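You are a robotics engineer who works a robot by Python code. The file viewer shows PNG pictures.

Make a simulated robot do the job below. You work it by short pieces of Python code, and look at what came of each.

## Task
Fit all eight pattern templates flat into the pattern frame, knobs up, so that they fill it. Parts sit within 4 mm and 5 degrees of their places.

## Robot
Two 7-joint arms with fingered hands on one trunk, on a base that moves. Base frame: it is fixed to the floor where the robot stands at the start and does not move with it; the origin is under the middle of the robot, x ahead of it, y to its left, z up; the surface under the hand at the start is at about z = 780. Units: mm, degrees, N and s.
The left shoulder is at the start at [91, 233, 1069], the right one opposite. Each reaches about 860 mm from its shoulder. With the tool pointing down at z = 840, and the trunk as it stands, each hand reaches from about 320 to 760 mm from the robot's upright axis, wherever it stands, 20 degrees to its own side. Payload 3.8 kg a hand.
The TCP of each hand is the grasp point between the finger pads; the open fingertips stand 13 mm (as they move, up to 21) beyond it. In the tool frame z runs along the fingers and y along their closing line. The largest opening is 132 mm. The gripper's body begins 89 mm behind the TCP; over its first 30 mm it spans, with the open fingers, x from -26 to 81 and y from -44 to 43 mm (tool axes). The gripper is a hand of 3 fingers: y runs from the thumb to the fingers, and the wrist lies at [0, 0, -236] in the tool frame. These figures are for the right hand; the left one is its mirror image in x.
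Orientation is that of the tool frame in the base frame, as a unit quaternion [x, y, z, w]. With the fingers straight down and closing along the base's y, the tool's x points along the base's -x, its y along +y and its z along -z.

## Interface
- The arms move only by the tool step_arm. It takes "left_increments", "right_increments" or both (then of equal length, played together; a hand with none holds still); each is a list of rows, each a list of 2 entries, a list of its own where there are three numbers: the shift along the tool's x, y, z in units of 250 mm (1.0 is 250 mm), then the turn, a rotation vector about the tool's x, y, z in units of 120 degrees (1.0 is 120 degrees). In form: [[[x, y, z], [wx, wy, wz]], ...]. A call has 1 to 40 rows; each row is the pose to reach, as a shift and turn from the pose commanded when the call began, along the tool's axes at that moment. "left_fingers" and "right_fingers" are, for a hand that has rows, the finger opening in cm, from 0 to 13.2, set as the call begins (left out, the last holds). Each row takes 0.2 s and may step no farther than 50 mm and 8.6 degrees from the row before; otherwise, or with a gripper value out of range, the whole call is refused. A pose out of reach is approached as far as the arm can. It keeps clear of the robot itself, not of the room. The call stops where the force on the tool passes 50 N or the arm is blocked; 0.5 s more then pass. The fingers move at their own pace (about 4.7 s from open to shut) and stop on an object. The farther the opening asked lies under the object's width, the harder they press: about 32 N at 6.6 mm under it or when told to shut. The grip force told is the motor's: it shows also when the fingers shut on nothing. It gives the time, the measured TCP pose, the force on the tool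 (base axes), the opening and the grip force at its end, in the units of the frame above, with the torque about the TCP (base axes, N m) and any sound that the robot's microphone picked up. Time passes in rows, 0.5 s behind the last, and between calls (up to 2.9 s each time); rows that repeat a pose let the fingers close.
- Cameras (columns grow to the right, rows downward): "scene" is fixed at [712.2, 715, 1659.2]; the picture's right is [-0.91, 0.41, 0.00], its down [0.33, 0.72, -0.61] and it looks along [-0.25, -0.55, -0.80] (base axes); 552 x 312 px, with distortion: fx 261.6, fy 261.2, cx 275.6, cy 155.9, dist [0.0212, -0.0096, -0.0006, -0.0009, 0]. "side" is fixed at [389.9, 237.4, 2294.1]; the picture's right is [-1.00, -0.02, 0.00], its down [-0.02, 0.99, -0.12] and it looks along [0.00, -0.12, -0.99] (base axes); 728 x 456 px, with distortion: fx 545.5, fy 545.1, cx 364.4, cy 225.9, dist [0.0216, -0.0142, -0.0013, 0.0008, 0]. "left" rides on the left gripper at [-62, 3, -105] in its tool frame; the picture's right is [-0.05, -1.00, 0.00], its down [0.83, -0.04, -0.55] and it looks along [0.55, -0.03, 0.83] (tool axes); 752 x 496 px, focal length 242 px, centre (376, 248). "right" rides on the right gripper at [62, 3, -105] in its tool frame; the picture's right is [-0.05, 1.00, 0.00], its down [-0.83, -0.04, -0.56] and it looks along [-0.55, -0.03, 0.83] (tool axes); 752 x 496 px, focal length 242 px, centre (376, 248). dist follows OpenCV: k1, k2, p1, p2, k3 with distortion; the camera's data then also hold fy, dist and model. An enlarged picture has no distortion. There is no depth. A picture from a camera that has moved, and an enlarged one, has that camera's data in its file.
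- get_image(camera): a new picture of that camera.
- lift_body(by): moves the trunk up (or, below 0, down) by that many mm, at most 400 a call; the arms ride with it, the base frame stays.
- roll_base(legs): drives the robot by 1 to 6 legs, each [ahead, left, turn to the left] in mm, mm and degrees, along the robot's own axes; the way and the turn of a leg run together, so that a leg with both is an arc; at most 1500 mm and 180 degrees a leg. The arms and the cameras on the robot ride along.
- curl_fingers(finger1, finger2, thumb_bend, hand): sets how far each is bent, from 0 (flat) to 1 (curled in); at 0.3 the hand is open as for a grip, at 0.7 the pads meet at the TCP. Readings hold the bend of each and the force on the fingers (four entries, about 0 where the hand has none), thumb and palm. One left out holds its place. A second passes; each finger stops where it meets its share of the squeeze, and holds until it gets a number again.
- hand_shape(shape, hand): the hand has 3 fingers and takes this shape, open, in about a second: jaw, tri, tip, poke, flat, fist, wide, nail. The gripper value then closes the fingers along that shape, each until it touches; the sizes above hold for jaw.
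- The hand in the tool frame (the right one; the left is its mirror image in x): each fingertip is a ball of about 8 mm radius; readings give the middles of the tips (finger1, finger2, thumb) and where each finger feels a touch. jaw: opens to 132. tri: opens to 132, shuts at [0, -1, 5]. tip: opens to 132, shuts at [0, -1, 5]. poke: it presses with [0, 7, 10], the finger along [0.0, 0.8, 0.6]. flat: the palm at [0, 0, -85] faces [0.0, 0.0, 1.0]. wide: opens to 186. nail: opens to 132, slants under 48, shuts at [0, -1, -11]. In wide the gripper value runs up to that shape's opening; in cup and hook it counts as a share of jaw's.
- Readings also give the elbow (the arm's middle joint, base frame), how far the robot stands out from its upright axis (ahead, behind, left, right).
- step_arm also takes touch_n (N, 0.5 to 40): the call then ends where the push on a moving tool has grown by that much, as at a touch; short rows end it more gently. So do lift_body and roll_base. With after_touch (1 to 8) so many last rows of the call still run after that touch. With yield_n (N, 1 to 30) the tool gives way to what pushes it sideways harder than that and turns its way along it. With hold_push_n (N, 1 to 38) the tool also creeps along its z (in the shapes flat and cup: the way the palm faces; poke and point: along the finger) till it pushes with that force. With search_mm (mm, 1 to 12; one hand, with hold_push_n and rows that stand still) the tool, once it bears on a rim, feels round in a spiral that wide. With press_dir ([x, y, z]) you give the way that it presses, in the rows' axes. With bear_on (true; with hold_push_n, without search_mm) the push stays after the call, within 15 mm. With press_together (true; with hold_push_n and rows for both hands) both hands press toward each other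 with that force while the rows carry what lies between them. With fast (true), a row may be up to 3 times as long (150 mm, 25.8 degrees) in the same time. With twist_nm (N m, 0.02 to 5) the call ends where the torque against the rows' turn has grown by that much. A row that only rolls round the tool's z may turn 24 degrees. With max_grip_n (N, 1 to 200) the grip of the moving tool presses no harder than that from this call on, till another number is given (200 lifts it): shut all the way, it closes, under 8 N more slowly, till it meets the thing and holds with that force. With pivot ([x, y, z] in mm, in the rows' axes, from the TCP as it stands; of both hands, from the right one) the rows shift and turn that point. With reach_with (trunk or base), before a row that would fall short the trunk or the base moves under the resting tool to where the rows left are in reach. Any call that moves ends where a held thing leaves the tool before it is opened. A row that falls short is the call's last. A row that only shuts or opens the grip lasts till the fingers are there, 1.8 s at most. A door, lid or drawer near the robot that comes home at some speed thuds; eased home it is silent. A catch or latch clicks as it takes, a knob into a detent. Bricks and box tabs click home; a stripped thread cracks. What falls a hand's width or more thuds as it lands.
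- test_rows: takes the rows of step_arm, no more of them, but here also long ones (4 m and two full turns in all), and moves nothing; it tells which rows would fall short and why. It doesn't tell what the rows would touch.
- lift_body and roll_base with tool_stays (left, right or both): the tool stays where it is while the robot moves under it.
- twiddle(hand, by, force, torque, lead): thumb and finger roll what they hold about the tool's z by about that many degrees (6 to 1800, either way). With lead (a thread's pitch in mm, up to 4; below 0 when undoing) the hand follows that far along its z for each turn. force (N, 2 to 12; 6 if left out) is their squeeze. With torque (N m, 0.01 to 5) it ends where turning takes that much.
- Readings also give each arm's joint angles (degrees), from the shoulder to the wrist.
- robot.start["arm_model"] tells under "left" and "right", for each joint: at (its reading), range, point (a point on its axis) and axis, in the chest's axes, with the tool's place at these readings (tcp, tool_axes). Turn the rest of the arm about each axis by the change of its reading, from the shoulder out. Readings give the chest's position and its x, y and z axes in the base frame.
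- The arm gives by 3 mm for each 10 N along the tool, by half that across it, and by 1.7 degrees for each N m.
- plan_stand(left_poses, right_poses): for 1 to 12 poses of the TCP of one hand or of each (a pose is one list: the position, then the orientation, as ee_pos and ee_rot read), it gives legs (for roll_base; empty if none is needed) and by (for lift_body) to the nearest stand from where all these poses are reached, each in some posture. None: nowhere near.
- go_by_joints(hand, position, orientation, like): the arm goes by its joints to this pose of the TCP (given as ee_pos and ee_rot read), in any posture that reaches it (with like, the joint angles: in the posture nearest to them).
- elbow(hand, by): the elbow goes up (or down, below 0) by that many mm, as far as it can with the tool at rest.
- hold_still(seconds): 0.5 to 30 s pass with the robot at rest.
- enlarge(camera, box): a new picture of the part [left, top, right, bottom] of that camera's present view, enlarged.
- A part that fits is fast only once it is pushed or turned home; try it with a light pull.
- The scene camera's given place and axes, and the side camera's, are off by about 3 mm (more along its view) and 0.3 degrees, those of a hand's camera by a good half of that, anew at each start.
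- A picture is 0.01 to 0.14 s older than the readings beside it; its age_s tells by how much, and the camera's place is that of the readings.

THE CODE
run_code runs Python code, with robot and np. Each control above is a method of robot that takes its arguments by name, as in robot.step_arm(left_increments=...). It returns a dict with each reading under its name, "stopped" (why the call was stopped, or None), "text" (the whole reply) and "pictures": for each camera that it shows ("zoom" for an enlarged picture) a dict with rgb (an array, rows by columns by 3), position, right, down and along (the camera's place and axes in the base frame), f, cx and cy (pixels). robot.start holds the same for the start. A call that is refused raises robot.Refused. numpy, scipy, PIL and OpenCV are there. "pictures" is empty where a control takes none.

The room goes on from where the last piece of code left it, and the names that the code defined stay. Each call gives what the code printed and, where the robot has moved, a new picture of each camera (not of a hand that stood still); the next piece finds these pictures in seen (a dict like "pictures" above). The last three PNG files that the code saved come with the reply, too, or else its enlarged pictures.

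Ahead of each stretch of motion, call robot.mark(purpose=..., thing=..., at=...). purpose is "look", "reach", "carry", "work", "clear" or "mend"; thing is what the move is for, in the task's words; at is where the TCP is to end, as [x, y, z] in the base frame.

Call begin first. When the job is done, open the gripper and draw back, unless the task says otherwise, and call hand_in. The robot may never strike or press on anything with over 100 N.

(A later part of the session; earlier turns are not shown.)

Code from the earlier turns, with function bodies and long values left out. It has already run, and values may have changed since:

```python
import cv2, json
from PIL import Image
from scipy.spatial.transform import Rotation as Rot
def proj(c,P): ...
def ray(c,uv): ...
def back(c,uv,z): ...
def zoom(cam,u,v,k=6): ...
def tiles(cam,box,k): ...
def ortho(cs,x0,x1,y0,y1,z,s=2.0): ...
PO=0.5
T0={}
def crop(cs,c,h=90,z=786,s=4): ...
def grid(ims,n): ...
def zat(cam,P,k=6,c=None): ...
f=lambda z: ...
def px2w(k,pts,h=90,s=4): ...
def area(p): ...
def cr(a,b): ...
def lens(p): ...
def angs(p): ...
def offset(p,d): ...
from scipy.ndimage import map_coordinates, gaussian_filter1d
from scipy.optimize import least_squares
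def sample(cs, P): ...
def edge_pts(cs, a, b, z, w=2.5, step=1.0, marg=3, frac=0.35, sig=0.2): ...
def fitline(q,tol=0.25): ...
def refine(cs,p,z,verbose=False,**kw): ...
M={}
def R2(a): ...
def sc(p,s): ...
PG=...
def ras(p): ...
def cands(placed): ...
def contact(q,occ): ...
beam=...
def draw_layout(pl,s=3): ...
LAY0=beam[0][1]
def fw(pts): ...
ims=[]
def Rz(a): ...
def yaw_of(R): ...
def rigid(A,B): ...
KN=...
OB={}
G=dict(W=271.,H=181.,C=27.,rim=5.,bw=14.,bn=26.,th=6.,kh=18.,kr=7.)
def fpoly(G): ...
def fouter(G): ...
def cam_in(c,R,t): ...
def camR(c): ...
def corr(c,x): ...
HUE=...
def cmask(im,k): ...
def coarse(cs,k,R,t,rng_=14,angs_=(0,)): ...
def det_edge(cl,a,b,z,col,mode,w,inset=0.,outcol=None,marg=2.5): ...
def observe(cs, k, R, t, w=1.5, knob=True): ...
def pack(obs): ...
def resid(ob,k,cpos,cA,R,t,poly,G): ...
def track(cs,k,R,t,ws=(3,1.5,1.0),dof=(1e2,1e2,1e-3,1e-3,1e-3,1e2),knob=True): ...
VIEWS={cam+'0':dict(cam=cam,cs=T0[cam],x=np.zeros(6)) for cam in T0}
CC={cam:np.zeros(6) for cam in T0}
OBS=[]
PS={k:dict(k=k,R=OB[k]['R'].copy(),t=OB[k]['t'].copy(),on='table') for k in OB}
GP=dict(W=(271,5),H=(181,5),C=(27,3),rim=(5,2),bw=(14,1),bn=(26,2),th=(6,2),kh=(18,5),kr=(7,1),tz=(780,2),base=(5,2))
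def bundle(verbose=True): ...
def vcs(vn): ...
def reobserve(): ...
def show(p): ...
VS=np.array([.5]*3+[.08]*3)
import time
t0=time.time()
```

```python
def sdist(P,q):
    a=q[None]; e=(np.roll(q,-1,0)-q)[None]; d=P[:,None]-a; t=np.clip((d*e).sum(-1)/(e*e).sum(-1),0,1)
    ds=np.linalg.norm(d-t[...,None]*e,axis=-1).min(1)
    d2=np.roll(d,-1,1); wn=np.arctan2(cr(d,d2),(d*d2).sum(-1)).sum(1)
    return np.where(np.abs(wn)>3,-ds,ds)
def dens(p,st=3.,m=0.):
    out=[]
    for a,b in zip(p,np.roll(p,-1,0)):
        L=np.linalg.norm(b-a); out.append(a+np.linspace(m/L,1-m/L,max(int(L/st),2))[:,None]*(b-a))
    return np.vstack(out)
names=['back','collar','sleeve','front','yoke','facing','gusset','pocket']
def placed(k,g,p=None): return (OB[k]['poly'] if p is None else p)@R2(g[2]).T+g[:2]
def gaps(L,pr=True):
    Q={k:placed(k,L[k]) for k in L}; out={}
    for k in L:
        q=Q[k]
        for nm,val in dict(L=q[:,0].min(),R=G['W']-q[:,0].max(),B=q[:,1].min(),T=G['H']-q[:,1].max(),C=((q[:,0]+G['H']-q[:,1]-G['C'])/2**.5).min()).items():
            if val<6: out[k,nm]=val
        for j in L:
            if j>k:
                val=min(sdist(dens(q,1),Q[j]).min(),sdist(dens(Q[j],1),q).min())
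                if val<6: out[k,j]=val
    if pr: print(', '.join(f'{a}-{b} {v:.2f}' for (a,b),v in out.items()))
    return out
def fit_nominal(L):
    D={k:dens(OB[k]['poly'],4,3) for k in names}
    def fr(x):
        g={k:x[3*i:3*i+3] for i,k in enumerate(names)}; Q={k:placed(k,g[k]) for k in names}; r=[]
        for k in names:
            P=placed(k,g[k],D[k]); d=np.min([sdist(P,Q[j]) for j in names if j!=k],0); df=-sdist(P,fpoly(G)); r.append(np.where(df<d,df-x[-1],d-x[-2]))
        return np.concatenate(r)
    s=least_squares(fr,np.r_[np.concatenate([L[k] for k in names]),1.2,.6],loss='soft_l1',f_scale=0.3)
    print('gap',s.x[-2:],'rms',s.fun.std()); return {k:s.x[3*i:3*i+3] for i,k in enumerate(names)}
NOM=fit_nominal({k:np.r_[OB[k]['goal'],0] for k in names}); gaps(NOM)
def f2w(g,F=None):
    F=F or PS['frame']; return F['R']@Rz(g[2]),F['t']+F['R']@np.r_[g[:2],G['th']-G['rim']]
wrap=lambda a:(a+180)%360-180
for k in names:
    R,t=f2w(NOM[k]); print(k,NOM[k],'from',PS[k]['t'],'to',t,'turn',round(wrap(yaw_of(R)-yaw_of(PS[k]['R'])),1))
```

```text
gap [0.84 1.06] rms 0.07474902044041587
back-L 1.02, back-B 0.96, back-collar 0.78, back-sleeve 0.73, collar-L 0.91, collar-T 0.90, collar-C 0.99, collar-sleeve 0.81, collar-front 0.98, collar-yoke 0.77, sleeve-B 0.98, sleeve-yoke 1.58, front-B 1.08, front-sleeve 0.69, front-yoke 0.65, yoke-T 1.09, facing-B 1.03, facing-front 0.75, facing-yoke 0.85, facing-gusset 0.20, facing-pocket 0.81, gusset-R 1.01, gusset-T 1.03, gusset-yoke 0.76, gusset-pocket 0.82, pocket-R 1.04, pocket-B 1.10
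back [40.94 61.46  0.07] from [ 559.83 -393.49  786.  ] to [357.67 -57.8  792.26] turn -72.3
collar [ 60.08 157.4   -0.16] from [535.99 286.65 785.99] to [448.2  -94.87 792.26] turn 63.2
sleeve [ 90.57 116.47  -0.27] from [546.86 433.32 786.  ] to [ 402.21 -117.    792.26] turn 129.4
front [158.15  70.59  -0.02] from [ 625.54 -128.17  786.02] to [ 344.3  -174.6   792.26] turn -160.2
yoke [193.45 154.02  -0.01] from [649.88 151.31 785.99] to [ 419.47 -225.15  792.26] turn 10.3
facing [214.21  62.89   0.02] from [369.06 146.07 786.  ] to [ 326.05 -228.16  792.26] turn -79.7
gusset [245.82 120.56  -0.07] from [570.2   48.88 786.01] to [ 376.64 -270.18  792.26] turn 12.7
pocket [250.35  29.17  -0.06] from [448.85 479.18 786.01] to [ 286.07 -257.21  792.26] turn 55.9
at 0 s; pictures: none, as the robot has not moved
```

```python
# second small kink of the gusset
p=OB['gusset']['poly']; a,b=p[4],p[0]; OB['gusset']['poly']=np.vstack([p,a+(b-a)*57.7/np.linalg.norm(b-a)])
reobserve(); bundle(False); NOM=fit_nominal(NOM); gaps(NOM); print(lens(OB['gusset']['poly']),angs(OB['gusset']['poly']))
RD=np.diag([-1.,1,-1])
def Rt(psi): return Rz(psi)@RD
def psi_of(R): return yaw_of(R@RD)
last=robot.start
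CMD={h:[np.array(last[h+'_ee_pos'],float),Rt(0)] for h in('left','right')}
def rows_of(h,poses):
    p0,R0=CMD[h]; out=[]
    for p,R in poses:
        out.append([(R0.T@(np.array(p,float)-p0)/250).tolist(),(np.degrees(Rot.from_matrix(R0.T@R).as_rotvec())/120).tolist()])
    return out
def test(h,wps):
    p0,R0=CMD[h]; ps0=psi_of(R0)
    rows=[[(R0.T@(np.array(w[:3],float)-p0)/250).tolist(),[0,0,-(w[3]-ps0)/120]] for w in wps]
    return robot.test_rows(**{h+'_increments':rows})
def job(k,psi):
    R,t=f2w(NOM[k]); d=wrap(yaw_of(R)-yaw_of(PS[k]['R'])); s=PS[k]['t']
    return [[*s[:2],860,psi],[*s[:2],805,psi],[*s[:2],860,psi],[*t[:2],860,psi+d],[*t[:2],811,psi+d],[*t[:2],860,psi+d]]
for h,k,psi in [('right','back',0),('right','front',50),('right','yoke',-40),('right','facing',20),('right','gusset',-40),('left','collar',0),('left','sleeve',-35),('left','pocket',0)]:
    print(h,k,test(h,job(k,psi))['text'],'\n')
```

```text
gap [0.85 1.05] rms 0.05581962253270568
back-L 1.01, back-B 0.94, back-collar 0.79, back-sleeve 0.74, collar-L 0.91, collar-T 0.89, collar-C 0.97, collar-sleeve 0.81, collar-front 0.99, collar-yoke 0.79, sleeve-B 0.93, sleeve-yoke 1.60, front-B 1.08, front-sleeve 0.72, front-yoke 0.66, yoke-T 1.07, facing-B 1.02, facing-front 0.78, facing-yoke 0.84, facing-gusset 0.79, facing-pocket 0.79, gusset-R 1.05, gusset-T 1.05, gusset-yoke 0.79, gusset-pocket 0.81, pocket-R 1.01, pocket-B 1.12
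[ 40.88 120.79  52.7   43.7   57.97  23.34] [ 90.61  95.17  89.89  82.4  183.97 177.95]
right back every row is in reach
right fingertips at the last pose, as now bent (base frame): [[424.0, -24.0, 855.0], [431.0, -46.0, 855.0], [285.0, -80.0, 856.0]] 

right front every row is in reach
right fingertips at the last pose, as now bent (base frame): [[417.0, -189.0, 855.0], [408.0, -211.0, 855.0], [273.0, -148.0, 856.0]] 

right yoke right hand would fall short: row 1, 2, 3, 4 (row 1: the arm is stretched; short by 65.0 mm and 8.0 degrees; another posture of the arm reaches the last pose; with reach_with the robot looks for a place from which the rows are in reach)
right fingertips at the last pose, as now bent (base frame): [[445.0, -155.0, 855.0], [466.0, -167.0, 855.0], [381.0, -290.0, 856.0]] 

right facing right hand would fall short: row 4, 5, 6 (row 4: joint 4, 6 at its end (1 is at the shoulder); short by 24.0 mm and 5.0 degrees; another posture of the arm reaches the last pose; with reach_with the robot looks for a place from which the rows are in reach)
right fingertips at the last pose, as now bent (base frame): [[383.0, -180.0, 855.0], [395.0, -201.0, 855.0], [260.0, -265.0, 856.0]] 

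right gusset every row is in reach
right fingertips at the last pose, as now bent (base frame): [[399.0, -199.0, 855.0], [420.0, -210.0, 855.0], [341.0, -336.0, 856.0]] 

left collar left hand would fall short: row 4, 5, 6 (row 4: the arm would meet the other arm; short by 172.0 mm and 28.0 degrees; the last pose is in reach with the trunk moved by 100.0 mm; with reach_with the robot looks for a place from which the rows are in reach)
left fingertips at the last pose, as now bent (base frame): [[388.0, -51.0, 856.0], [378.0, -73.0, 856.0], [516.0, -129.0, 857.0]] 

left sleeve left hand would fall short: row 4, 5, 6 (row 4: the arm would meet the other arm; short by 213.0 mm and 48.0 degrees; the last pose is in reach with the trunk moved by 100.0 mm; with reach_with the robot looks for a place from which the rows are in reach)
left fingertips at the last pose, as now bent (base frame): [[328.0, -111.0, 856.0], [330.0, -135.0, 856.0], [478.0, -111.0, 857.0]] 

left pocket left hand would fall short: row 4, 5, 6 (row 4: the arm would meet the other arm; short by 160.0 mm and 11.0 degrees; the last pose is in reach with the trunk moved by 50.0 mm; with reach_with the robot looks for a place from which the rows are in reach)
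left fingertips at the last pose, as now bent (base frame): [[232.0, -206.0, 856.0], [219.0, -226.0, 856.0], [349.0, -300.0, 857.0]]
at 0 s; pictures: scene, side
```

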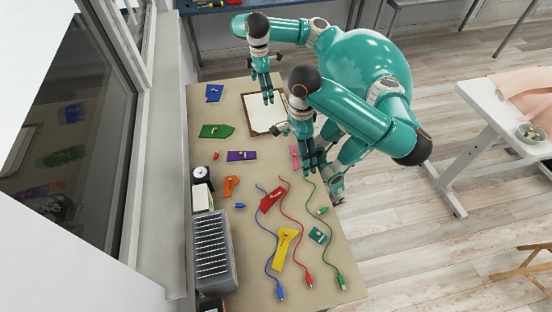

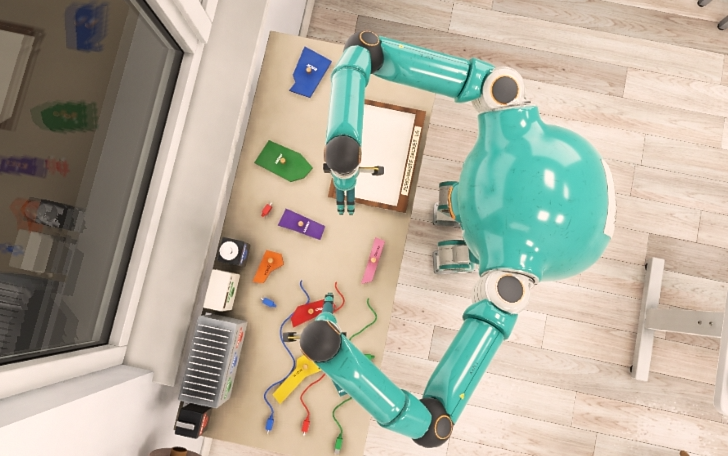

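```python
from scipy.interpolate import BSpline
PSI=dict(left=0.,right=0.); LOG=[]
def brief(r,h):
    R=Rot.from_quat(r[h+'_ee_rot']).as_matrix()
    print('t',r['time_s'],'stopped',r['stopped'],'pos',r[h+'_ee_pos'],'cmd',CMD[h][0],'psi',round(psi_of(R),2),'tilt',np.degrees(R[:2,2]),'\n  F',r[h+'_force'],'gap',r[h+'_finger_gap'],'grip',r[h+'_grasp_force'],'ff',r[h+'_finger forces'],'tips',r[h+'_fingertips'],'\n  q',r[h+'_joint angles'],'chest',r['chest position'])
    for k in r:
        if k not in robot.start and k!='pictures': print('  ',k,r[k])
def play(h,poses,fingers=None,**kw):
    global last
    a={h+'_increments':rows_of(h,poses)}
    if fingers is not None: a[h+'_fingers']=fingers/10
    last=robot.step_arm(**a,**kw)
    if last['stopped'] is None: CMD[h]=[np.array(poses[-1][0],float),poses[-1][1]]
    else: CMD[h]=[np.array(last[h+'_ee_pos'],float),Rot.from_quat(last[h+'_ee_rot']).as_matrix()]
    PSI[h]+=wrap(psi_of(poses[len(poses)//2][1])-PSI[h]); PSI[h]+=wrap(psi_of(CMD[h][1])-PSI[h])
    LOG.append((h,{k:v for k,v in last.items() if k!='pictures'},CMD[h])); brief(last,h); return last
def flow(h,pts,psi=None,Rend=None,nmin=4,vmax=42,wmax=7.8,turn=(0,1)):
    p0,R0=CMD[h]; C=np.array([p0]+[np.array(p,float) for p in pts]); k=min(2,len(C)-1)
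    sp=BSpline(np.r_[[0]*k,np.linspace(0,1,len(C)-k+1),[1]*k],C,k); Q=sp(np.linspace(0,1,400))
    s=np.r_[0,np.cumsum(np.linalg.norm(np.diff(Q,axis=0)*[1,1,1.6],axis=1))+1e-9*np.arange(1,400)]; s/=s[-1]
    ps0=PSI[h]
    if psi is None: psi=ps0 if Rend is None else ps0+wrap(psi_of(Rend)-ps0)
    if Rend is None: Rend=Rt(psi)
    e0=Rot.from_matrix(Rt(ps0).T@R0).as_rotvec(); e1=Rot.from_matrix(Rt(psi).T@Rend).as_rotvec()
    for n in range(nmin,41):
        tt=(np.arange(n)+.5)/n; v=np.minimum(1,np.minimum(tt,1-tt)/0.25); v=np.sin(v*np.pi/2); u=np.cumsum(v)/v.sum()
        P=np.stack([np.interp(u,s,Q[:,i]) for i in range(3)],1); w=np.clip((u-turn[0])/(turn[1]-turn[0]),0,1)
        if np.linalg.norm(np.diff(np.vstack([p0,P]),axis=0),axis=1).max()<=vmax and np.diff(np.r_[0,w]).max()*abs(psi-ps0)<=wmax: break
    else: raise ValueError('too long')
    return [(p,Rt(ps0+(psi-ps0)*x)@Rot.from_rotvec(e0+(e1-e0)*x).as_matrix()) for p,x in zip(P,w)]
KY=2.5
def grasp_xy(k,psi): return (PS[k]['t']-Rt(psi)@[0,KY,0])[:2]
tgt=np.r_[grasp_xy('back',0),845]
robot.mark(purpose='reach',thing='BACK pattern template',at=[*map(float,tgt[:2]),806.])
r=play('right',flow('right',[np.r_[tgt[:2],930],tgt],0,nmin=19),fingers=26)
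print(r['text'])
```

```text
t 4.2 stopped None pos [558.2, -395.8, 845.3] cmd [ 559.76 -396.02  845.  ] psi -0.11 tilt [-0.11  0.  ] 
  F [-0.9, -0.1, 0.2] gap 26.0 grip 0.1 ff [0.0, 0.0, 0.0, 0.1, 0.0, 0.1] tips [[11.8, 19.5, 4.9], [-11.8, 19.7, 5.1], [0.0, -21.9, 4.0]] 
  q [100.3, 84.1, -70.8, 85.8, 97.0, -86.6, -64.3] chest [45.1, 1.4, 1058.9]
   right joints allow a turn about the tool's z of [230.0, -100.0]
time_s: 4.2
left_ee_pos: [468.8, 320.2, 1078.0]
left_ee_rot: [-0.001, 1.0, 0.0, -0.001]
left_force: [-0.6, -0.3, 0.4]
left_ft_torque: [0.05, -0.01, 0.0]
left_finger_gap: 132.1
left_grasp_force: 0.1
left_shape: jaw
left_bend: [0.3, 0.3, 0.3]
left_finger forces: [0.0, 0.0, 0.0, 0.0, 0.0, 0.1]
left_fingertips: [[-11.8, 74.0, 5.0], [11.8, 73.8, 4.8], [-0.2, -75.7, 4.4]]
left_joint angles: [128.1, 87.3, -64.4, 96.2, -67.8, 115.0, -45.4]
left_elbow: [264.1, 487.4, 1177.0]
right_ee_pos: [558.2, -395.8, 845.3]
right_ee_rot: [0.001, 1.0, 0.0, -0.001]
right_force: [-0.9, -0.1, 0.2]
right_ft_torque: [-0.03, -0.03, -0.01]
right_finger_gap: 26.0
right_grasp_force: 0.1
right_shape: jaw
right_bend: [0.62, 0.62, 0.62]
right_finger forces: [0.0, 0.0, 0.0, 0.1, 0.0, 0.1]
right_fingertips: [[11.8, 19.5, 4.9], [-11.8, 19.7, 5.1], [0.0, -21.9, 4.0]]
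right_joint angles: [100.3, 84.1, -70.8, 85.8, 97.0, -86.6, -64.3]
right_elbow: [278.2, -499.0, 1096.1]
right joints allow a turn about the tool's z of: [230.0, -100.0]
trunk travel left (down, up): [-359.0, 122.0]
robot x, y, heading: [2.1, -2.4, 0.2]
stands out: [607.0, 280.0, 553.0, 566.0]
chest position: [45.1, 1.4, 1058.9]
chest axes: [[0.8813, 0.0, -0.4725], [0.0, 1.0, 0.0], [0.4725, 0.0, 0.8813]]
at 4 s; pictures: scene, right, side
```

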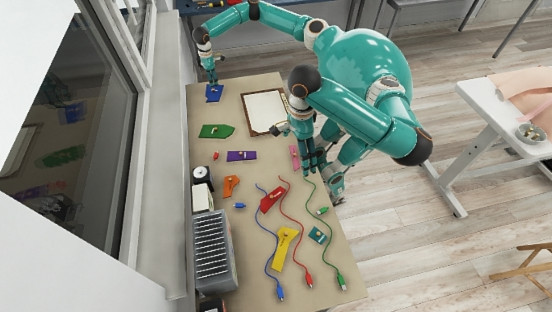

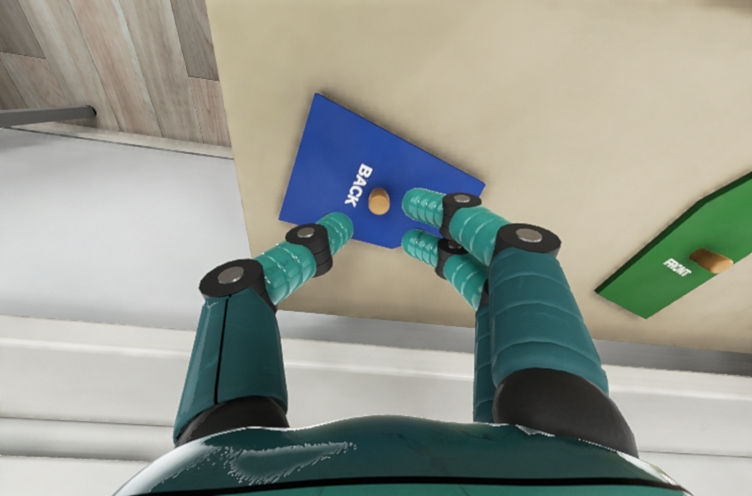

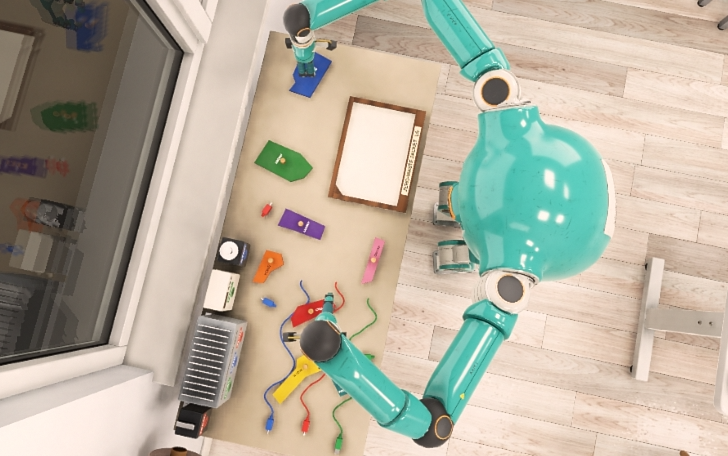

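```python
CUR={k:k for k in OB}
SZ={'side':(456,728),'scene':(312,552),'left':(496,752),'right':(496,752)}
def wpoly(p):
    P=PS[p]; q=fouter(G) if P['k']=='frame' else OB[P['k']]['poly']; q=dens(offset(q,8),10)
    return np.c_[q,np.zeros(len(q))]@P['R'].T+P['t']
def snap(cam,poses,k=None):
    c=robot.get_image(camera=cam)['pictures'][cam]; H,W=SZ[cam]; P=np.vstack([wpoly(p) for p in poses]); P=P[(P-c['position'])@c['along']>10]
    uv=np.clip(proj(c,P),0,[W,H if cam in('side','scene') else 420]); cs=tiles(cam,[*uv.min(0),*uv.max(0)],k or (6 if cam in('side','scene') else 3))
    vn=f'{cam}{len(VIEWS)}'; VIEWS[vn]=dict(cam=cam,cs=cs,x=np.zeros(6))
    if cam in CMD:
        R=Rot.from_quat(last[cam+'_ee_rot']).as_matrix(); p=np.array(last[cam+'_ee_pos']); VIEWS[vn].update(tcp=(p,R),cmd=list(CMD[cam]))
        l=cam_in(c,R,p); print(vn,'camera in tool',l['position'],l['along']*100,l['right']*100)
    return vn
def addobs(vn,poses,co=False,dof=(5,5,1,.1,.1,2),quiet=False):
    cs=vcs(vn)
    for p in poses:
        P=PS[p]; R,t=P['R'],P['t']
        if co: R,t=coarse(cs,P['k'],R,t,8,range(-6,7,2))
        r=track(cs,P['k'],R,t,dof=dof)
        if r is None:
            if not quiet: print(vn,p,'none')
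            continue
        OBS.append(dict(v=vn,k=P['k'],pose=p,ob=r[2]))
        if not quiet: print(vn,p,r[1],round(yaw_of(r[0]),2),np.degrees(r[0][:2,2]),'n',len(r[3]),'res',np.abs(r[3]).mean().round(2))
v=snap('right',['back','front']); addobs(v,['back','front'])
v2=snap('side',['frame']); addobs(v2,['frame'])
v3=snap('scene',['frame']); addobs(v3,['frame'])
bundle(); show('back'); show('frame'); print(VIEWS[v]['x'],VIEWS['right0']['x'])
a=zoom('right',385,225,4); b=zat('scene',[560,-396,850],8)
Image.fromarray(grid([f(a),cv2.resize(b['rgb'],(877,496))[:,62:814]],2)).save('a.png')
R=Rot.from_quat(last['right_ee_rot']).as_matrix()
print(proj(corr(a,CC['right']),np.array(last['right_fingertips'])@R.T+last['right_ee_pos']))
```

```text
right4 camera in tool [  61.52    3.28 -104.68] [-55.43  -2.94  83.17] [-5.14 99.87  0.1 ]
right4 back [ 560.85 -394.68  786.12] -28.59 [0.   0.01] n 25 res 0.09
right4 front [ 627.27 -129.33  784.75] 59.26 [0.03 0.06] n 20 res 0.07
side5 frame [305.28  -6.04 790.69] -101.0 [-0.   -0.02] n 8 res 0.06
scene6 frame [305.12  -5.44 791.13] -100.94 [0.01 0.11] n 14 res 0.06
median res 0.21 outliers 3 940
{'W': (270.67, 0.42), 'H': (180.78, 0.31), 'C': (26.26, 0.17), 'rim': (4.19, 0.17), 'bw': (13.86, 0.13), 'bn': (27.47, 0.18), 'th': (5.49, 0.09), 'kh': (17.29, 0.1), 'kr': (6.81, 0.04), 'tz': (780.04, 1.22), 'base': (6.18, 0.22)}
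side [-2.01  0.45  1.22  0.15  0.01  0.14] [2.09 1.78 2.07 0.06 0.08 0.08]
scene [-0.08 -1.5  -0.76 -0.2  -0.13 -0.2 ] [1.46 1.2  1.76 0.03 0.05 0.06]
right [-1.3  -0.14 -1.85 -0.15  0.21 -0.06] [1.23 1.26 1.24 0.07 0.07 0.08]
left [-1.47 -0.67  1.33 -0.07  0.08  0.01] [1.2  1.21 1.26 0.08 0.08 0.09]
back [ 560.94 -394.34  785.53] -28.54 normal [ 0. -0.] sd [1.43 1.36 1.22 0.02 0.02 0.52]
frame [305.39  -6.52 790.41] -100.92 normal [0. 0.] sd [1.29 1.2  1.23 0.02 0.02 0.08]
[ 0.1  -0.25 -0.2   0.    0.1   0.02] [-0.2   0.23  0.13 -0.03 -0.06 -0.03]
[[499.6  175.5 ]
 [493.46 333.37]
 [179.4  276.01]]
at 4 s; pictures: a.png
```

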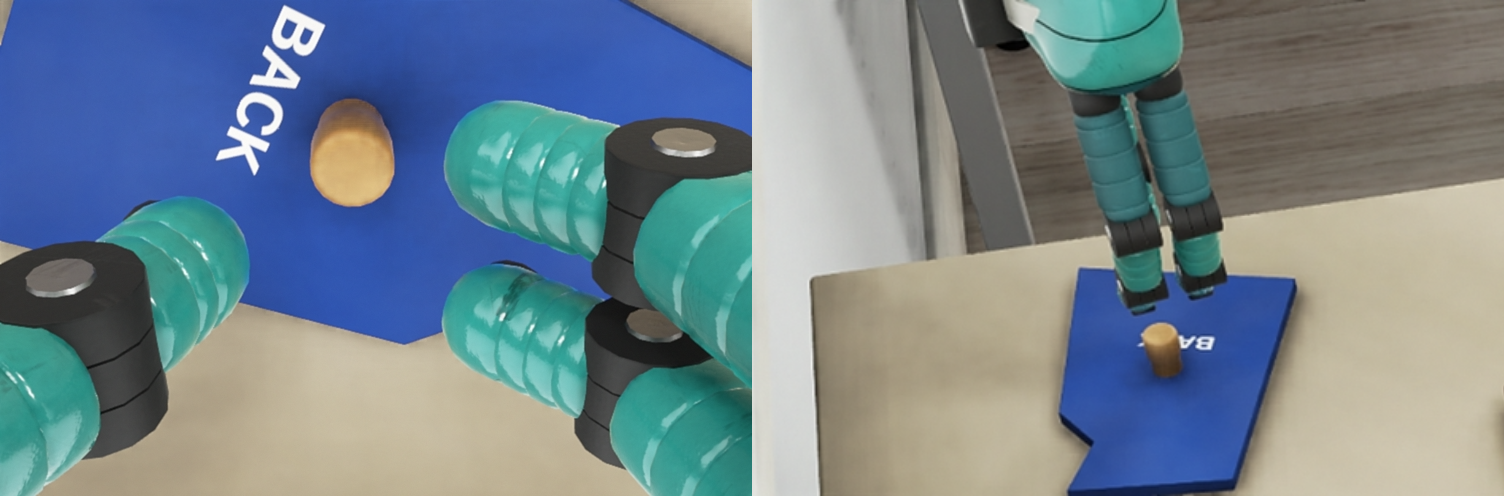

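```python
MOUNT={}
for h,s in (('right',1),('left',-1)):
    al=np.array([-0.5540*s,-0.0294,0.8320]); rt=np.array([-0.0516,0.9987*s,0.001*s]); MOUNT[h]=(np.array([62.*s,3.3,-105]),camR(dict(right=rt,down=np.cross(al,rt),along=al)))
def tcp_of(vn,x=True):
    v=VIEWS[vn]; c=corr(v['cs'][0],v['x']*x); mp,mA=MOUNT[v['cam']]; R=camR(c)@mA.T; return c['position']-R@mp,R
def balls(h,z,tips):
    mp,mA=MOUNT[h]; im=z['rgb'].astype(np.float32); out=[]; vis=z['rgb'].copy()
    for j,tp in enumerate(np.array(tips)):
        pc=mA.T@(tp-mp); uv=pc[:2]/pc[2]*z['f']+[z['cx'],z['cy']]; rr=8/pc[2]*z['f']
        p2=mA.T@(tp+np.array([0,-.8 if j<2 else .8,.6])-mp); d=p2[:2]/p2[2]-pc[:2]/pc[2]; a0=np.arctan2(d[1],d[0]); pts=[]
        for a in a0+np.radians(np.arange(-75,76,5)):
            ds=np.arange(0.55*rr,1.5*rr,0.25); Q=uv+ds[:,None]*[np.cos(a),np.sin(a)]
            pr=cv2.remap(im,(Q[None,:,0]-PO).astype(np.float32),(Q[None,:,1]-PO).astype(np.float32),cv2.INTER_LINEAR)[0]
            g=np.linalg.norm(gaussian_filter1d(pr,4,axis=0,order=1,mode='nearest'),axis=1); pts.append(Q[g.argmax()])
        pts=np.array(pts); D=np.c_[(pts-[z['cx'],z['cy']])/z['f'],np.ones(len(pts))]; D/=np.linalg.norm(D,axis=1)[:,None]; out.append((pc,D))
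        for q in pts: cv2.circle(vis,(int(q[0]),int(q[1])),1,(255,0,0),-1)
    Rc=Rot.from_rotvec(np.radians(CC[h][3:])).as_matrix()
    s=least_squares(lambda x:np.r_[np.concatenate([np.linalg.norm(np.cross(pc-x[:3],D@Rc.T),axis=1)-x[3] for pc,D in out])/0.3,(x[:3]-CC[h][:3])/0.7,(x[3]-8)/0.1],np.r_[CC[h][:3],8],loss='soft_l1')
    print('camera shift by fingertips',s.x,'res',np.median(np.abs(s.fun))*0.3); return s.x[:3],vis
bx,vis=balls('right',a,[[11.8,19.7,5.0],[-11.8,19.7,5.0],[0,-21.8,4.2]]); Image.fromarray(vis).save('a.png')
```

```text
camera shift by fingertips [-2.23  1.83 -2.76  7.75] res 0.2104716405277598
at 4 s; pictures: a.png
```

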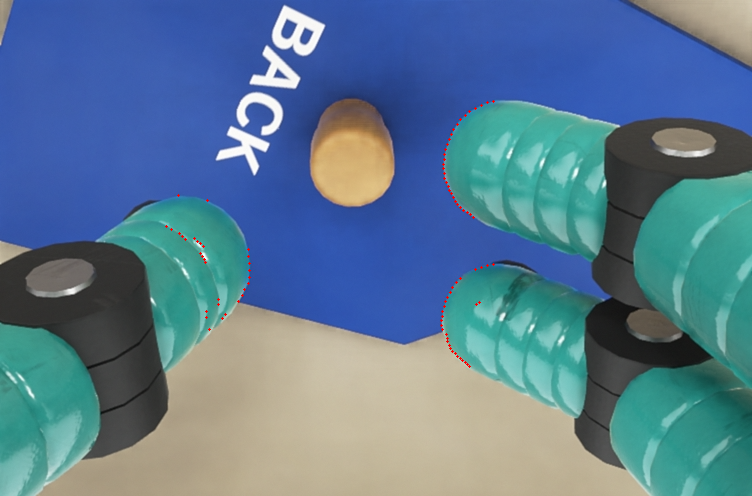

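```python
CPRI={c:[np.zeros(6),np.array([3,3,5,.3,.3,.3]) if c in('side','scene') else np.array([1.8,1.8,2.5,.18,.18,.18])] for c in CC}
CPRI['right'][0][:3]=bx; CPRI['right'][1][:3]=[.4,.4,1.5]
def bundle(verbose=True,its=5):
    blocks={}; n=0
    def new(key,m):
        nonlocal n; blocks[key]=slice(n,n+m); n+=m
    for c in CC: new(('c',c),6)
    for v in VIEWS: new(('v',v),6)
    for p in PS: new(('p',p),6)
    for k in OB:
        if k!='frame': new(('o',k),OB[k]['poly'].size)
    gk=list(GP); new('g',len(gk))
    Gx=lambda x:{k:G[k]+d for k,d in zip(gk,x[blocks['g']])}
    rv=lambda w: cv2.Rodrigues(np.radians(w))[0]
    def pose(x,p): d=x[blocks['p',p]]; return rv(d[3:])@PS[p]['R'],PS[p]['t']+d[:3]
    fs=[]
    for v in VIEWS.values(): v.setdefault('A',camR(v['cs'][0]))
    for o in OBS:
        def fo(x,o=o):
            v=VIEWS[o['v']]; k=o['k']; cx=CC[v['cam']]+x[blocks['c',v['cam']]]+v['x']+x[blocks['v',o['v']]]
            A=v['A']; poly=None if k=='frame' else OB[k]['poly']+x[blocks['o',k]].reshape(-1,2)
            return resid(o['ob'],k,v['cs'][0]['position']+A@cx[:3],A@rv(cx[3:]),*pose(x,o['pose']),poly,Gx(x))/o['ob']['sig']
        fs.append((fo,[('c',VIEWS[o['v']]['cam']),('v',o['v']),('p',o['pose']),'g']+([('o',o['k'])] if o['k']!='frame' else []),True))
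    for c in CC: fs.append((lambda x,c=c:(CC[c]+x[blocks['c',c]]-CPRI[c][0])/CPRI[c][1],[('c',c)],False))
    for vn,v in VIEWS.items():
        s=np.array([.01]*3+[.001]*3) if v['cam'] in('side','scene') else VS
        fs.append((lambda x,vn=vn,s=s:(VIEWS[vn]['x']+x[blocks['v',vn]])/s,[('v',vn)],False))
    for p in PS:
        def fp(x,p=p):
            R,t=pose(x,p); g=Gx(x); on=PS[p]['on']; r=x[blocks['p',p]]/20
            if on=='free': return r
            z=g['tz']+dict(table=g['th'],frame=g['base']+g['rim'],floor=g['base']+g['th'])[on]
            return np.r_[r,(t[2]-z)/0.05,R[2,:2]/0.0003]
        fs.append((fp,[('p',p),'g'],False))
    for k in OB:
        if k!='frame': fs.append((lambda x,k=k:np.r_[x[blocks['o',k]]/1.5,cr(OB[k]['poly']-OB[k]['poly'].mean(0),x[blocks['o',k]].reshape(-1,2)).sum()],[('o',k)],False))
    fs.append((lambda x:np.array([(Gx(x)[k]-GP[k][0])/GP[k][1] for k in gk]),['g'],False))
    x=np.zeros(n)
    for it in range(its):
        Hs=np.zeros((n,n)); g=np.zeros(n); rr=[]
        for fn,keys,rob in fs:
            idx=np.concatenate([np.arange(n)[blocks[k]] for k in keys]); r=fn(x); J=np.zeros((len(r),len(idx)))
            for j,i in enumerate(idx):
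                x[i]+=1e-4; J[:,j]=(fn(x)-r)/1e-4; x[i]-=1e-4
            w=1/(1+(r/(2 if it>1 else 30))**2) if rob else np.ones(len(r))
            Hs[np.ix_(idx,idx)]+=J.T@(J*w[:,None]); g[idx]+=J.T@(w*r)
            if rob: rr.append(r)
        x-=np.linalg.solve(Hs,g)
    sd=np.sqrt(np.diag(np.linalg.inv(Hs)))
    for p in PS: PS[p]['R'],PS[p]['t']=pose(x,p); PS[p]['sd']=sd[blocks['p',p]]
    G.update(Gx(x))
    for c in CC: CC[c]=CC[c]+x[blocks['c',c]]
    for v in VIEWS: VIEWS[v]['x']=VIEWS[v]['x']+x[blocks['v',v]]
    for k in OB:
        if k!='frame': OB[k]['poly']=OB[k]['poly']+x[blocks['o',k]].reshape(-1,2)
    if verbose:
        rr=np.concatenate(rr); print('median res',np.median(np.abs(rr)).round(2),'outliers',(np.abs(rr)>3).sum(),len(rr))
        print({k:(round(float(G[k]),2),round(float(s),2)) for k,s in zip(gk,sd[blocks['g']])})
        for c in CC: print(c,CC[c],sd[blocks['c',c]])
zl=zoom('left',376,230,2); bl,vis=balls('left',zl,[[-11.8,74,5],[11.8,74,5],[0,-75.4,4.2]]); Image.fromarray(vis).save('a.png')
bundle(); show('back')
p,R=tcp_of(v); print('tcp',p,psi_of(R),np.degrees(R[:2,2]),'knob base in tool',R.T@(PS['back']['t']-p))
```

```text
camera shift by fingertips [-0.7   0.21  1.04  8.86] res 0.2448828828177323
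median res 0.21 outliers 3 940
{'W': (270.82, 0.4), 'H': (180.86, 0.3), 'C': (26.28, 0.17), 'rim': (4.19, 0.17), 'bw': (13.86, 0.13), 'bn': (27.49, 0.18), 'th': (5.5, 0.09), 'kh': (17.3, 0.1), 'kr': (6.81, 0.04), 'tz': (781.27, 0.96), 'base': (6.19, 0.22)}
side [-2.59 -0.06 -0.54  0.17 -0.01  0.12] [2.01 1.64 1.94 0.06 0.08 0.07]
scene [-0.93 -2.41 -1.97 -0.2  -0.15 -0.22] [1.31 0.99 1.61 0.03 0.05 0.06]
right [-2.25  1.72 -2.42 -0.14  0.22 -0.09] [0.39 0.39 1.03 0.07 0.07 0.08]
left [-0.83 -0.63 -0.24 -0.06  0.09 -0.  ] [0.88 1.05 0.91 0.08 0.08 0.09]
back [ 562.24 -395.38  786.76] -28.51 normal [ 0. -0.] sd [0.85 0.64 0.96 0.02 0.02 0.11]
tcp [ 558.47 -395.53  844.92] -0.0663705882926891 [-0.09  0.08] knob base in tool [-3.85  0.08 58.15]
at 4 s; pictures: a.png
```

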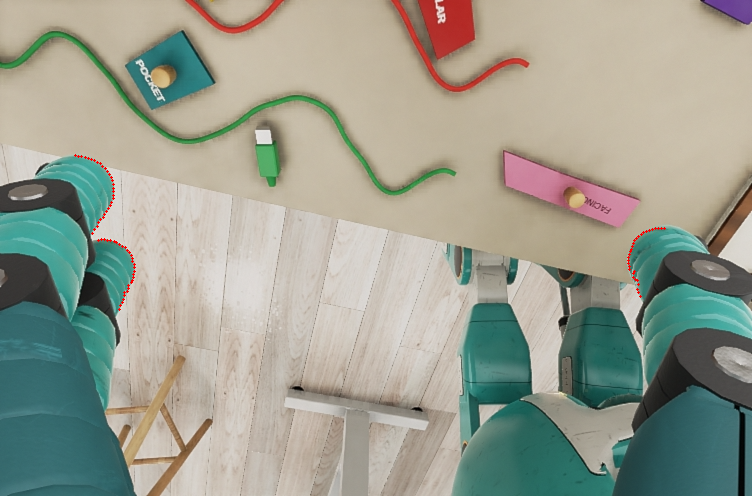

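```python
KY=2.1; KZ=17.3
def descend(h,k,vn):
    p,R=tcp_of(vn); d=PS[CUR[k]]['t']-R@[0,KY,KZ]-p; p0=CMD[h][0]; print('step',d)
    return play(h,flow(h,[p0+d*[1,1,.4],p0+d],Rend=CMD[h][1],nmin=7),touch_n=6)
def grip(h,n=12,rows=7): return play(h,[tuple(CMD[h])]*rows,fingers=0,max_grip_n=n)
r=descend('right','back',v)
if r['stopped'] is None:
    r=grip('right',12,2)
    a=zoom('right',385,235,4); b=zat('scene',[560,-396,810],8)
    Image.fromarray(grid([f(a),cv2.resize(b['rgb'],(877,496))[:,62:814]],2)).save('a.png')
```

```text
step [  3.79  -1.97 -40.86]
t 6.5 stopped None pos [562.7, -397.7, 804.5] cmd [ 563.55 -397.98  804.14] psi -0.11 tilt [0. 0.] 
  F [0.0, 0.1, 0.2] gap 26.3 grip 0.0 ff [0.0, 0.1, 0.0, 0.0, 0.0, 0.0] tips [[11.8, 19.5, 4.9], [-11.8, 19.7, 5.1], [0.0, -21.9, 4.0]] 
  q [96.2, 82.2, -71.4, 84.5, 95.2, -82.1, -64.8] chest [45.0, 1.4, 1058.9]
   right joints allow a turn about the tool's z of [230.0, -100.0]
t 8.3 stopped None pos [562.7, -397.8, 804.3] cmd [ 563.55 -397.98  804.14] psi -0.11 tilt [0. 0.] 
  F [-0.2, 0.2, -0.2] gap 3.4 grip 8.1 ff [3.6, 5.1, 0.1, 0.1, 6.6, 0.1] tips [[12.9, 7.2, 4.8], [-11.9, 8.3, 4.8], [0.8, -10.5, 4.0]] 
  q [96.2, 82.2, -71.4, 84.5, 95.2, -82.0, -64.9] chest [45.1, 1.4, 1058.9]
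   left_mean force [0.06, 0.05, 0.08]
   right_mean force [-0.06, 0.14, 0.05]
   right_touch [[5.9, 4.5, 5.0], [-7.0, 4.1, 4.6], [-0.5, -4.5, 4.0]]
   right joints allow a turn about the tool's z of [230.0, -100.0]
at 8 s; pictures: scene, right, side, a.png
```

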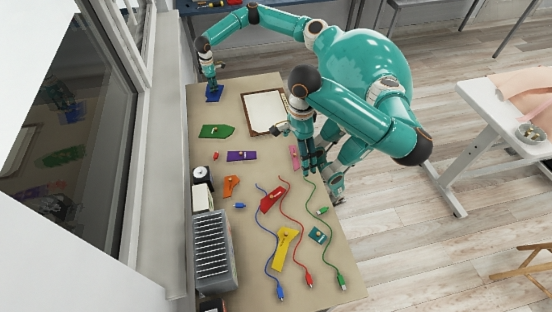

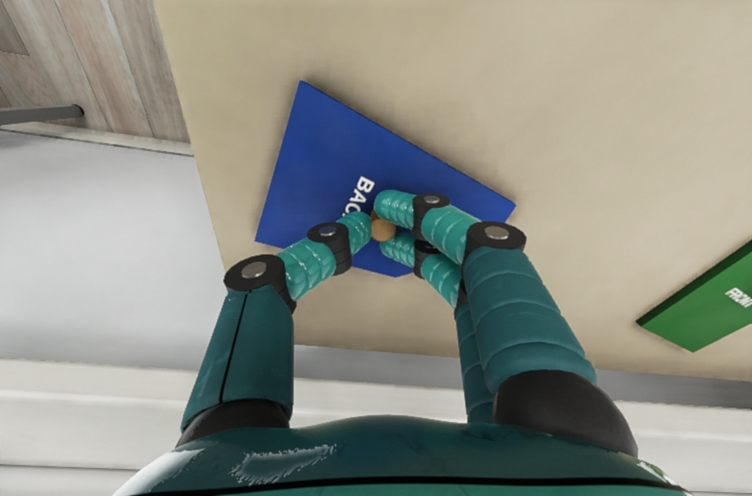

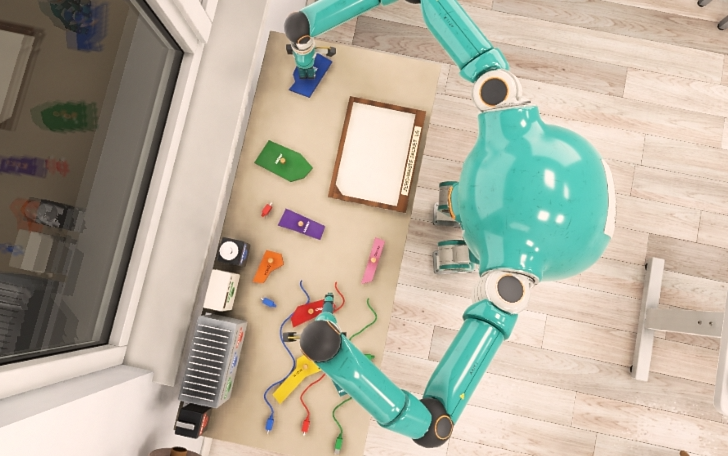

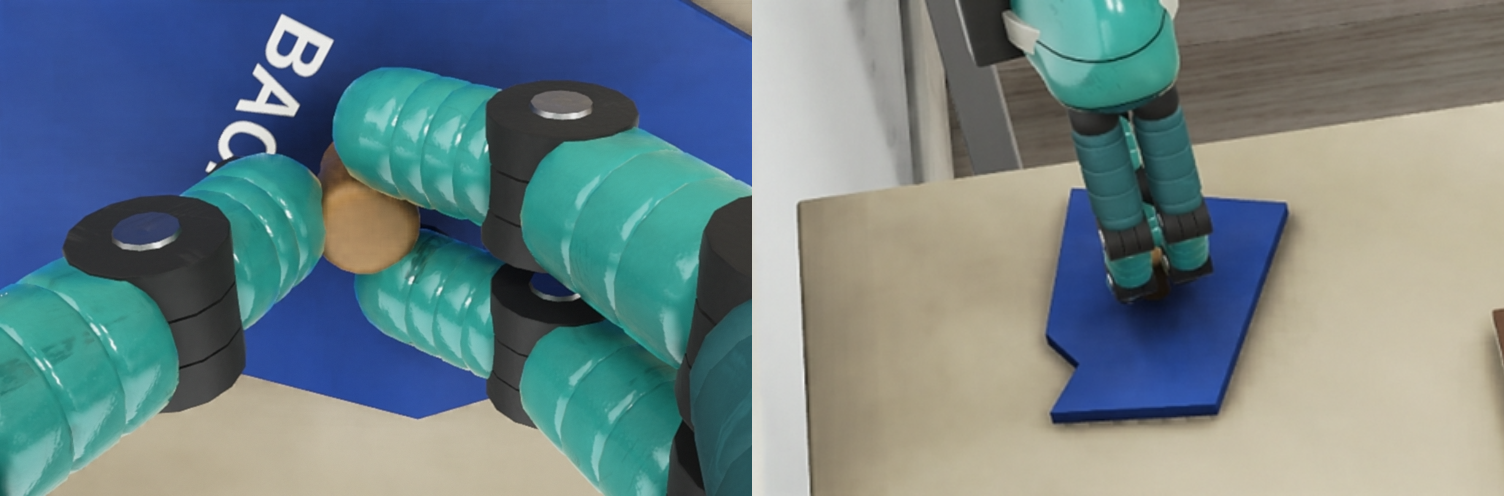

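```python
def inhand(h,k,guess=None,on='free',others=(),co=False):
    key=f'{k}_{len(PS)}'
    if guess is None: R,t=PS[CUR[k]]['R'],PS[CUR[k]]['t']
    else:
        Rm=Rot.from_quat(last[h+'_ee_rot']).as_matrix(); R,t=Rm@guess[0],np.array(last[h+'_ee_pos'])+Rm@guess[1]
    PS[key]=dict(k=k,R=R.copy(),t=t.copy(),on=on); CUR[k]=key
    vn=snap(h,[key]+[CUR[o] for o in others]); cs=vcs(vn)
    if co: R,t=coarse(cs,k,R,t,6,range(-10,11,2))
    r=track(cs,k,R,t,dof=(3,3,1.5,2,2,5) if on=='free' else (5,5,1,.2,.2,5)); PS[key]['R'],PS[key]['t']=r[:2]; OBS.append(dict(v=vn,k=k,pose=key,ob=r[2]))
    print(key,r[1],round(yaw_of(r[0]),2),'normal',np.degrees(r[0][:2,2]),'edges',sorted(set(r[2]['i'][r[2]['kind']!='knob'].tolist())),'res',np.abs(r[3]).mean().round(2))
    addobs(vn,[CUR[o] for o in others]); return vn
def rel(k,vn):
    p,R=tcp_of(vn); P=PS[CUR[k]]; H=(R.T@P['R'],R.T@(P['t']-p)); print('in tool',H[1],'normal',np.degrees(H[0][:2,2]),'yaw',round(yaw_of(RD@H[0]),2)); return H
def carry(h,k,H,g,up=12,zc=872,via=(),dry=False):
    R,t=f2w(g); dpsi=wrap(yaw_of(R)-yaw_of(PS[CUR[k]]['R'])); psi=PSI[h]+dpsi; e=t-Rt(psi)@H[1]; p0=CMD[h][0]
    poses=flow(h,[p0+[0,0,25],np.r_[p0[:2],zc],*via,np.r_[e[:2],zc],np.r_[e[:2],848],e+[0,0,up]],psi,turn=(0.08,0.84),nmin=14)
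    tr=robot.test_rows(**{h+'_increments':rows_of(h,poses)})['text']; print(len(poses),'rows, psi',round(psi,1),tr.split('\n')[0])
    if dry or 'every row' not in tr: return None
    robot.mark(purpose='carry',thing=k.upper()+' pattern template',at=[float(x) for x in e.round(1)])
    return play(h,poses)
v=inhand('right','back',on='table'); H=rel('back',v)
r=carry('right','back',H,NOM['back']+[2,2,0])
```

```text
right7 camera in tool [  62.31    3.08 -105.8 ] [-55.4   -2.75  83.21] [-5.2  99.87 -0.17]
back_9 [ 562.02 -396.43  787.61] -30.1 normal [-0.04  0.04] edges [0, 1, 2, 3, 5] res 0.08
in tool [ 0.37  1.29 17.49] normal [0.04 0.2 ] yaw -29.96
16 rows, psi -70.7 every row is in reach
t 10.2 stopped stopped in row 8 (right hand): the held thing left the tool; the commanded pose is now the measured one pos [475.6, -255.5, 873.4] cmd [ 475.6 -255.5  873.4] psi -35.75 tilt [ 0.3  -0.58] 
  F [0.6, 0.2, 0.1] gap 0.1 grip 12.1 ff [0.0, 0.0, 0.0, 0.0, 0.0, 0.0] tips [[11.7, 1.9, 4.0], [-11.9, 1.8, 4.5], [0.1, -4.1, 1.6]] 
  q [106.4, 82.2, -70.0, 114.2, 98.0, -88.7, 2.9] chest [44.2, -0.5, 1060.1]
   right joints allow a turn about the tool's z of [170.0, -170.0]
   stopped in row 8 (right hand) the held thing left the tool; the commanded pose is now the measured one
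at 10 s; pictures: scene, right, side, 111_zoom.png, 112_zoom.png, 113_zoom.png
```

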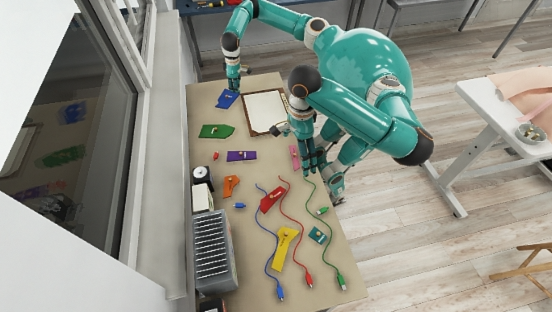

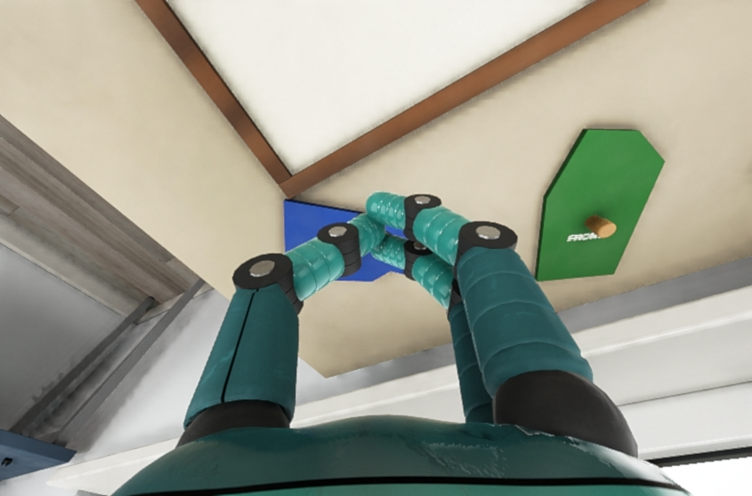

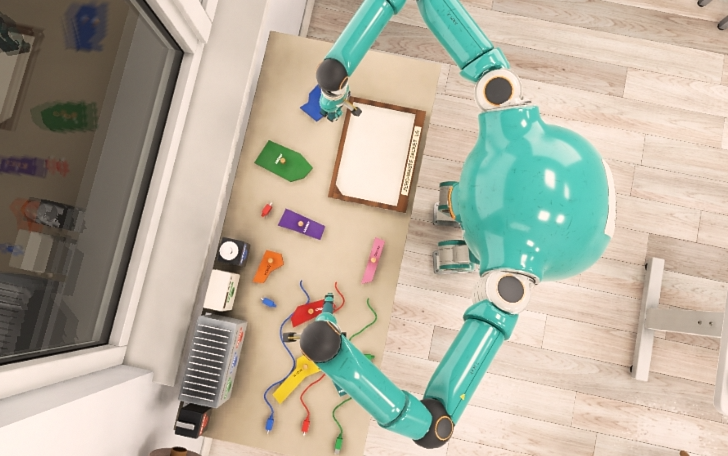

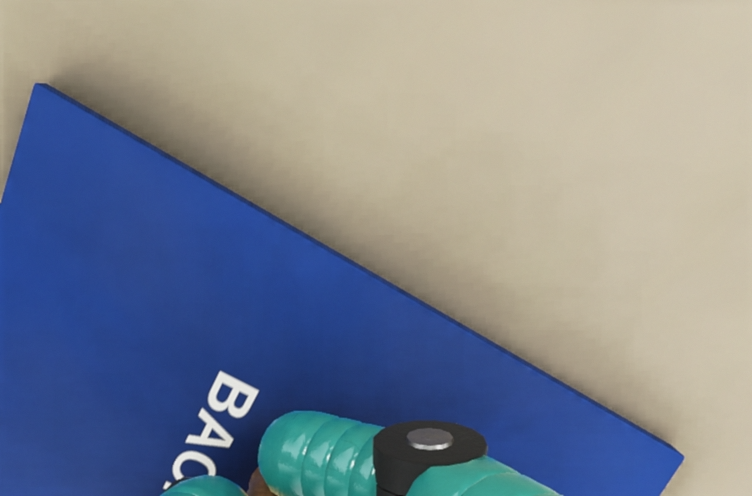

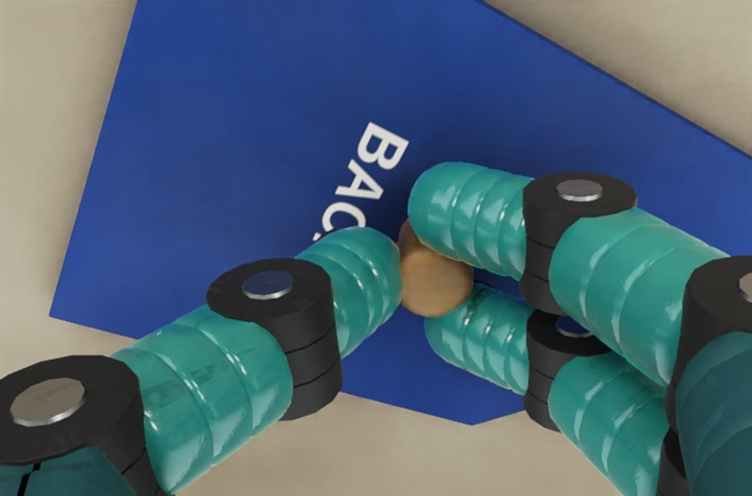

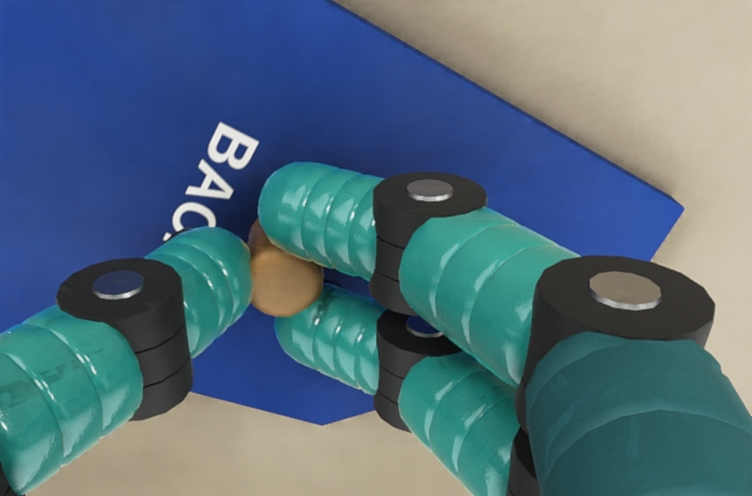

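```python
print(LOG[-1][1]['text'][-600:])
PS['back_drop']=dict(k='back',R=Rz(-45),t=np.array([505,-305,PS['back']['t'][2]]),on='free'); CUR['back']='back_drop'
v=snap('right',['back_drop','frame','front']); v2=snap('scene',['back_drop','frame']); v3=snap('side',['back_drop','frame'])
R,t=coarse(vcs(v2),'back',PS['back_drop']['R'],PS['back_drop']['t'],30,range(-30,31,2)); r=track(vcs(v2),'back',R,t); print(r[1],yaw_of(r[0]))
PS['back_drop'].update(R=r[0],t=r[1]); show('frame')
for vn in (v,v2,v3): addobs(vn,['back_drop','frame']+(['front'] if vn==v else []))
bundle(); show('back_drop'); show('frame')
Image.fromarray(grid([crop(vcs(x),t[:2],110,787,2.4) for x in (v,v2,v3)],3)).save('a.png')
```

```text
0.0]
right_fingertips: [[11.7, 1.9, 4.0], [-11.9, 1.8, 4.5], [0.1, -4.1, 1.6]]
right_joint angles: [106.4, 82.2, -70.0, 114.2, 98.0, -88.7, 2.9]
right_elbow: [287.7, -485.8, 1113.6]
right joints allow a turn about the tool's z of: [170.0, -170.0]
trunk travel left (down, up): [-362.0, 119.0]
robot x, y, heading: [2.1, -2.4, 0.2]
stands out: [556.0, 280.0, 554.0, 556.0]
chest position: [44.2, -0.5, 1060.1]
chest axes: [[0.8829, -0.0002, -0.4696], [0.0, 1.0, -0.0004], [0.4696, 0.0003, 0.8829]]
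stopped in row 8 (right hand): the held thing left the tool; the commanded pose is now the measured one
right8 camera in tool [  61.61    4.01 -104.75] [-55.4   -2.69  83.21] [-5.1  99.88 -0.17]
[ 518.47 -318.02  786.76] -49.924448540839705
frame [306.4   -7.45 791.65] -100.89 normal [0.   0.01] sd [0.78 0.58 0.97 0.02 0.02 0.08]
right8 back_drop [ 514.58 -321.9   786.73] -49.09 [ 0.01 -0.02] n 12 res 0.04
right8 frame [306.22  -8.25 791.08] -100.81 [ 0.01 -0.02] n 8 res 0.07
right8 front [ 627.46 -129.43  786.98] 59.39 [-0.03  0.02] n 35 res 0.13
scene9 back_drop [ 518.37 -318.37  786.49] -49.91 [ 0.   -0.03] n 12 res 0.39
scene9 frame [306.43  -6.94 792.  ] -100.88 [0.02 0.04] n 14 res 0.06
side10 back_drop [ 514.63 -321.34  786.76] -49.37 [ 0. -0.] n 10 res 0.03
side10 frame [306.6   -7.6  791.41] -100.92 [ 0.01 -0.  ] n 8 res 0.06
median res 0.22 outliers 4 1056
{'W': (270.79, 0.37), 'H': (180.82, 0.27), 'C': (26.31, 0.15), 'rim': (4.2, 0.15), 'bw': (13.8, 0.1), 'bn': (27.44, 0.16), 'th': (5.48, 0.08), 'kh': (17.28, 0.09), 'kr': (6.81, 0.04), 'tz': (781.58, 0.88), 'base': (6.12, 0.21)}
side [-2.13  0.74 -0.03  0.21 -0.02  0.12] [1.91 1.6  1.86 0.06 0.07 0.07]
scene [-0.71 -2.76 -1.42 -0.2  -0.17 -0.21] [1.28 0.91 1.57 0.03 0.05 0.06]
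right [-2.24  1.7  -2.46 -0.13  0.21 -0.07] [0.37 0.38 0.92 0.06 0.06 0.07]
left [-0.6  -0.5  -0.21 -0.06  0.1  -0.  ] [0.85 0.97 0.9  0.08 0.08 0.09]
back_drop [ 514.62 -321.39  787.1 ] -49.67 normal [0.82 0.52] sd [0.69 0.59 0.99 0.32 0.4  0.27]
frame [306.43  -7.58 791.9 ] -100.89 normal [0.   0.01] sd [0.66 0.53 0.89 0.02 0.02 0.08]
at 10 s; pictures: a.png
```

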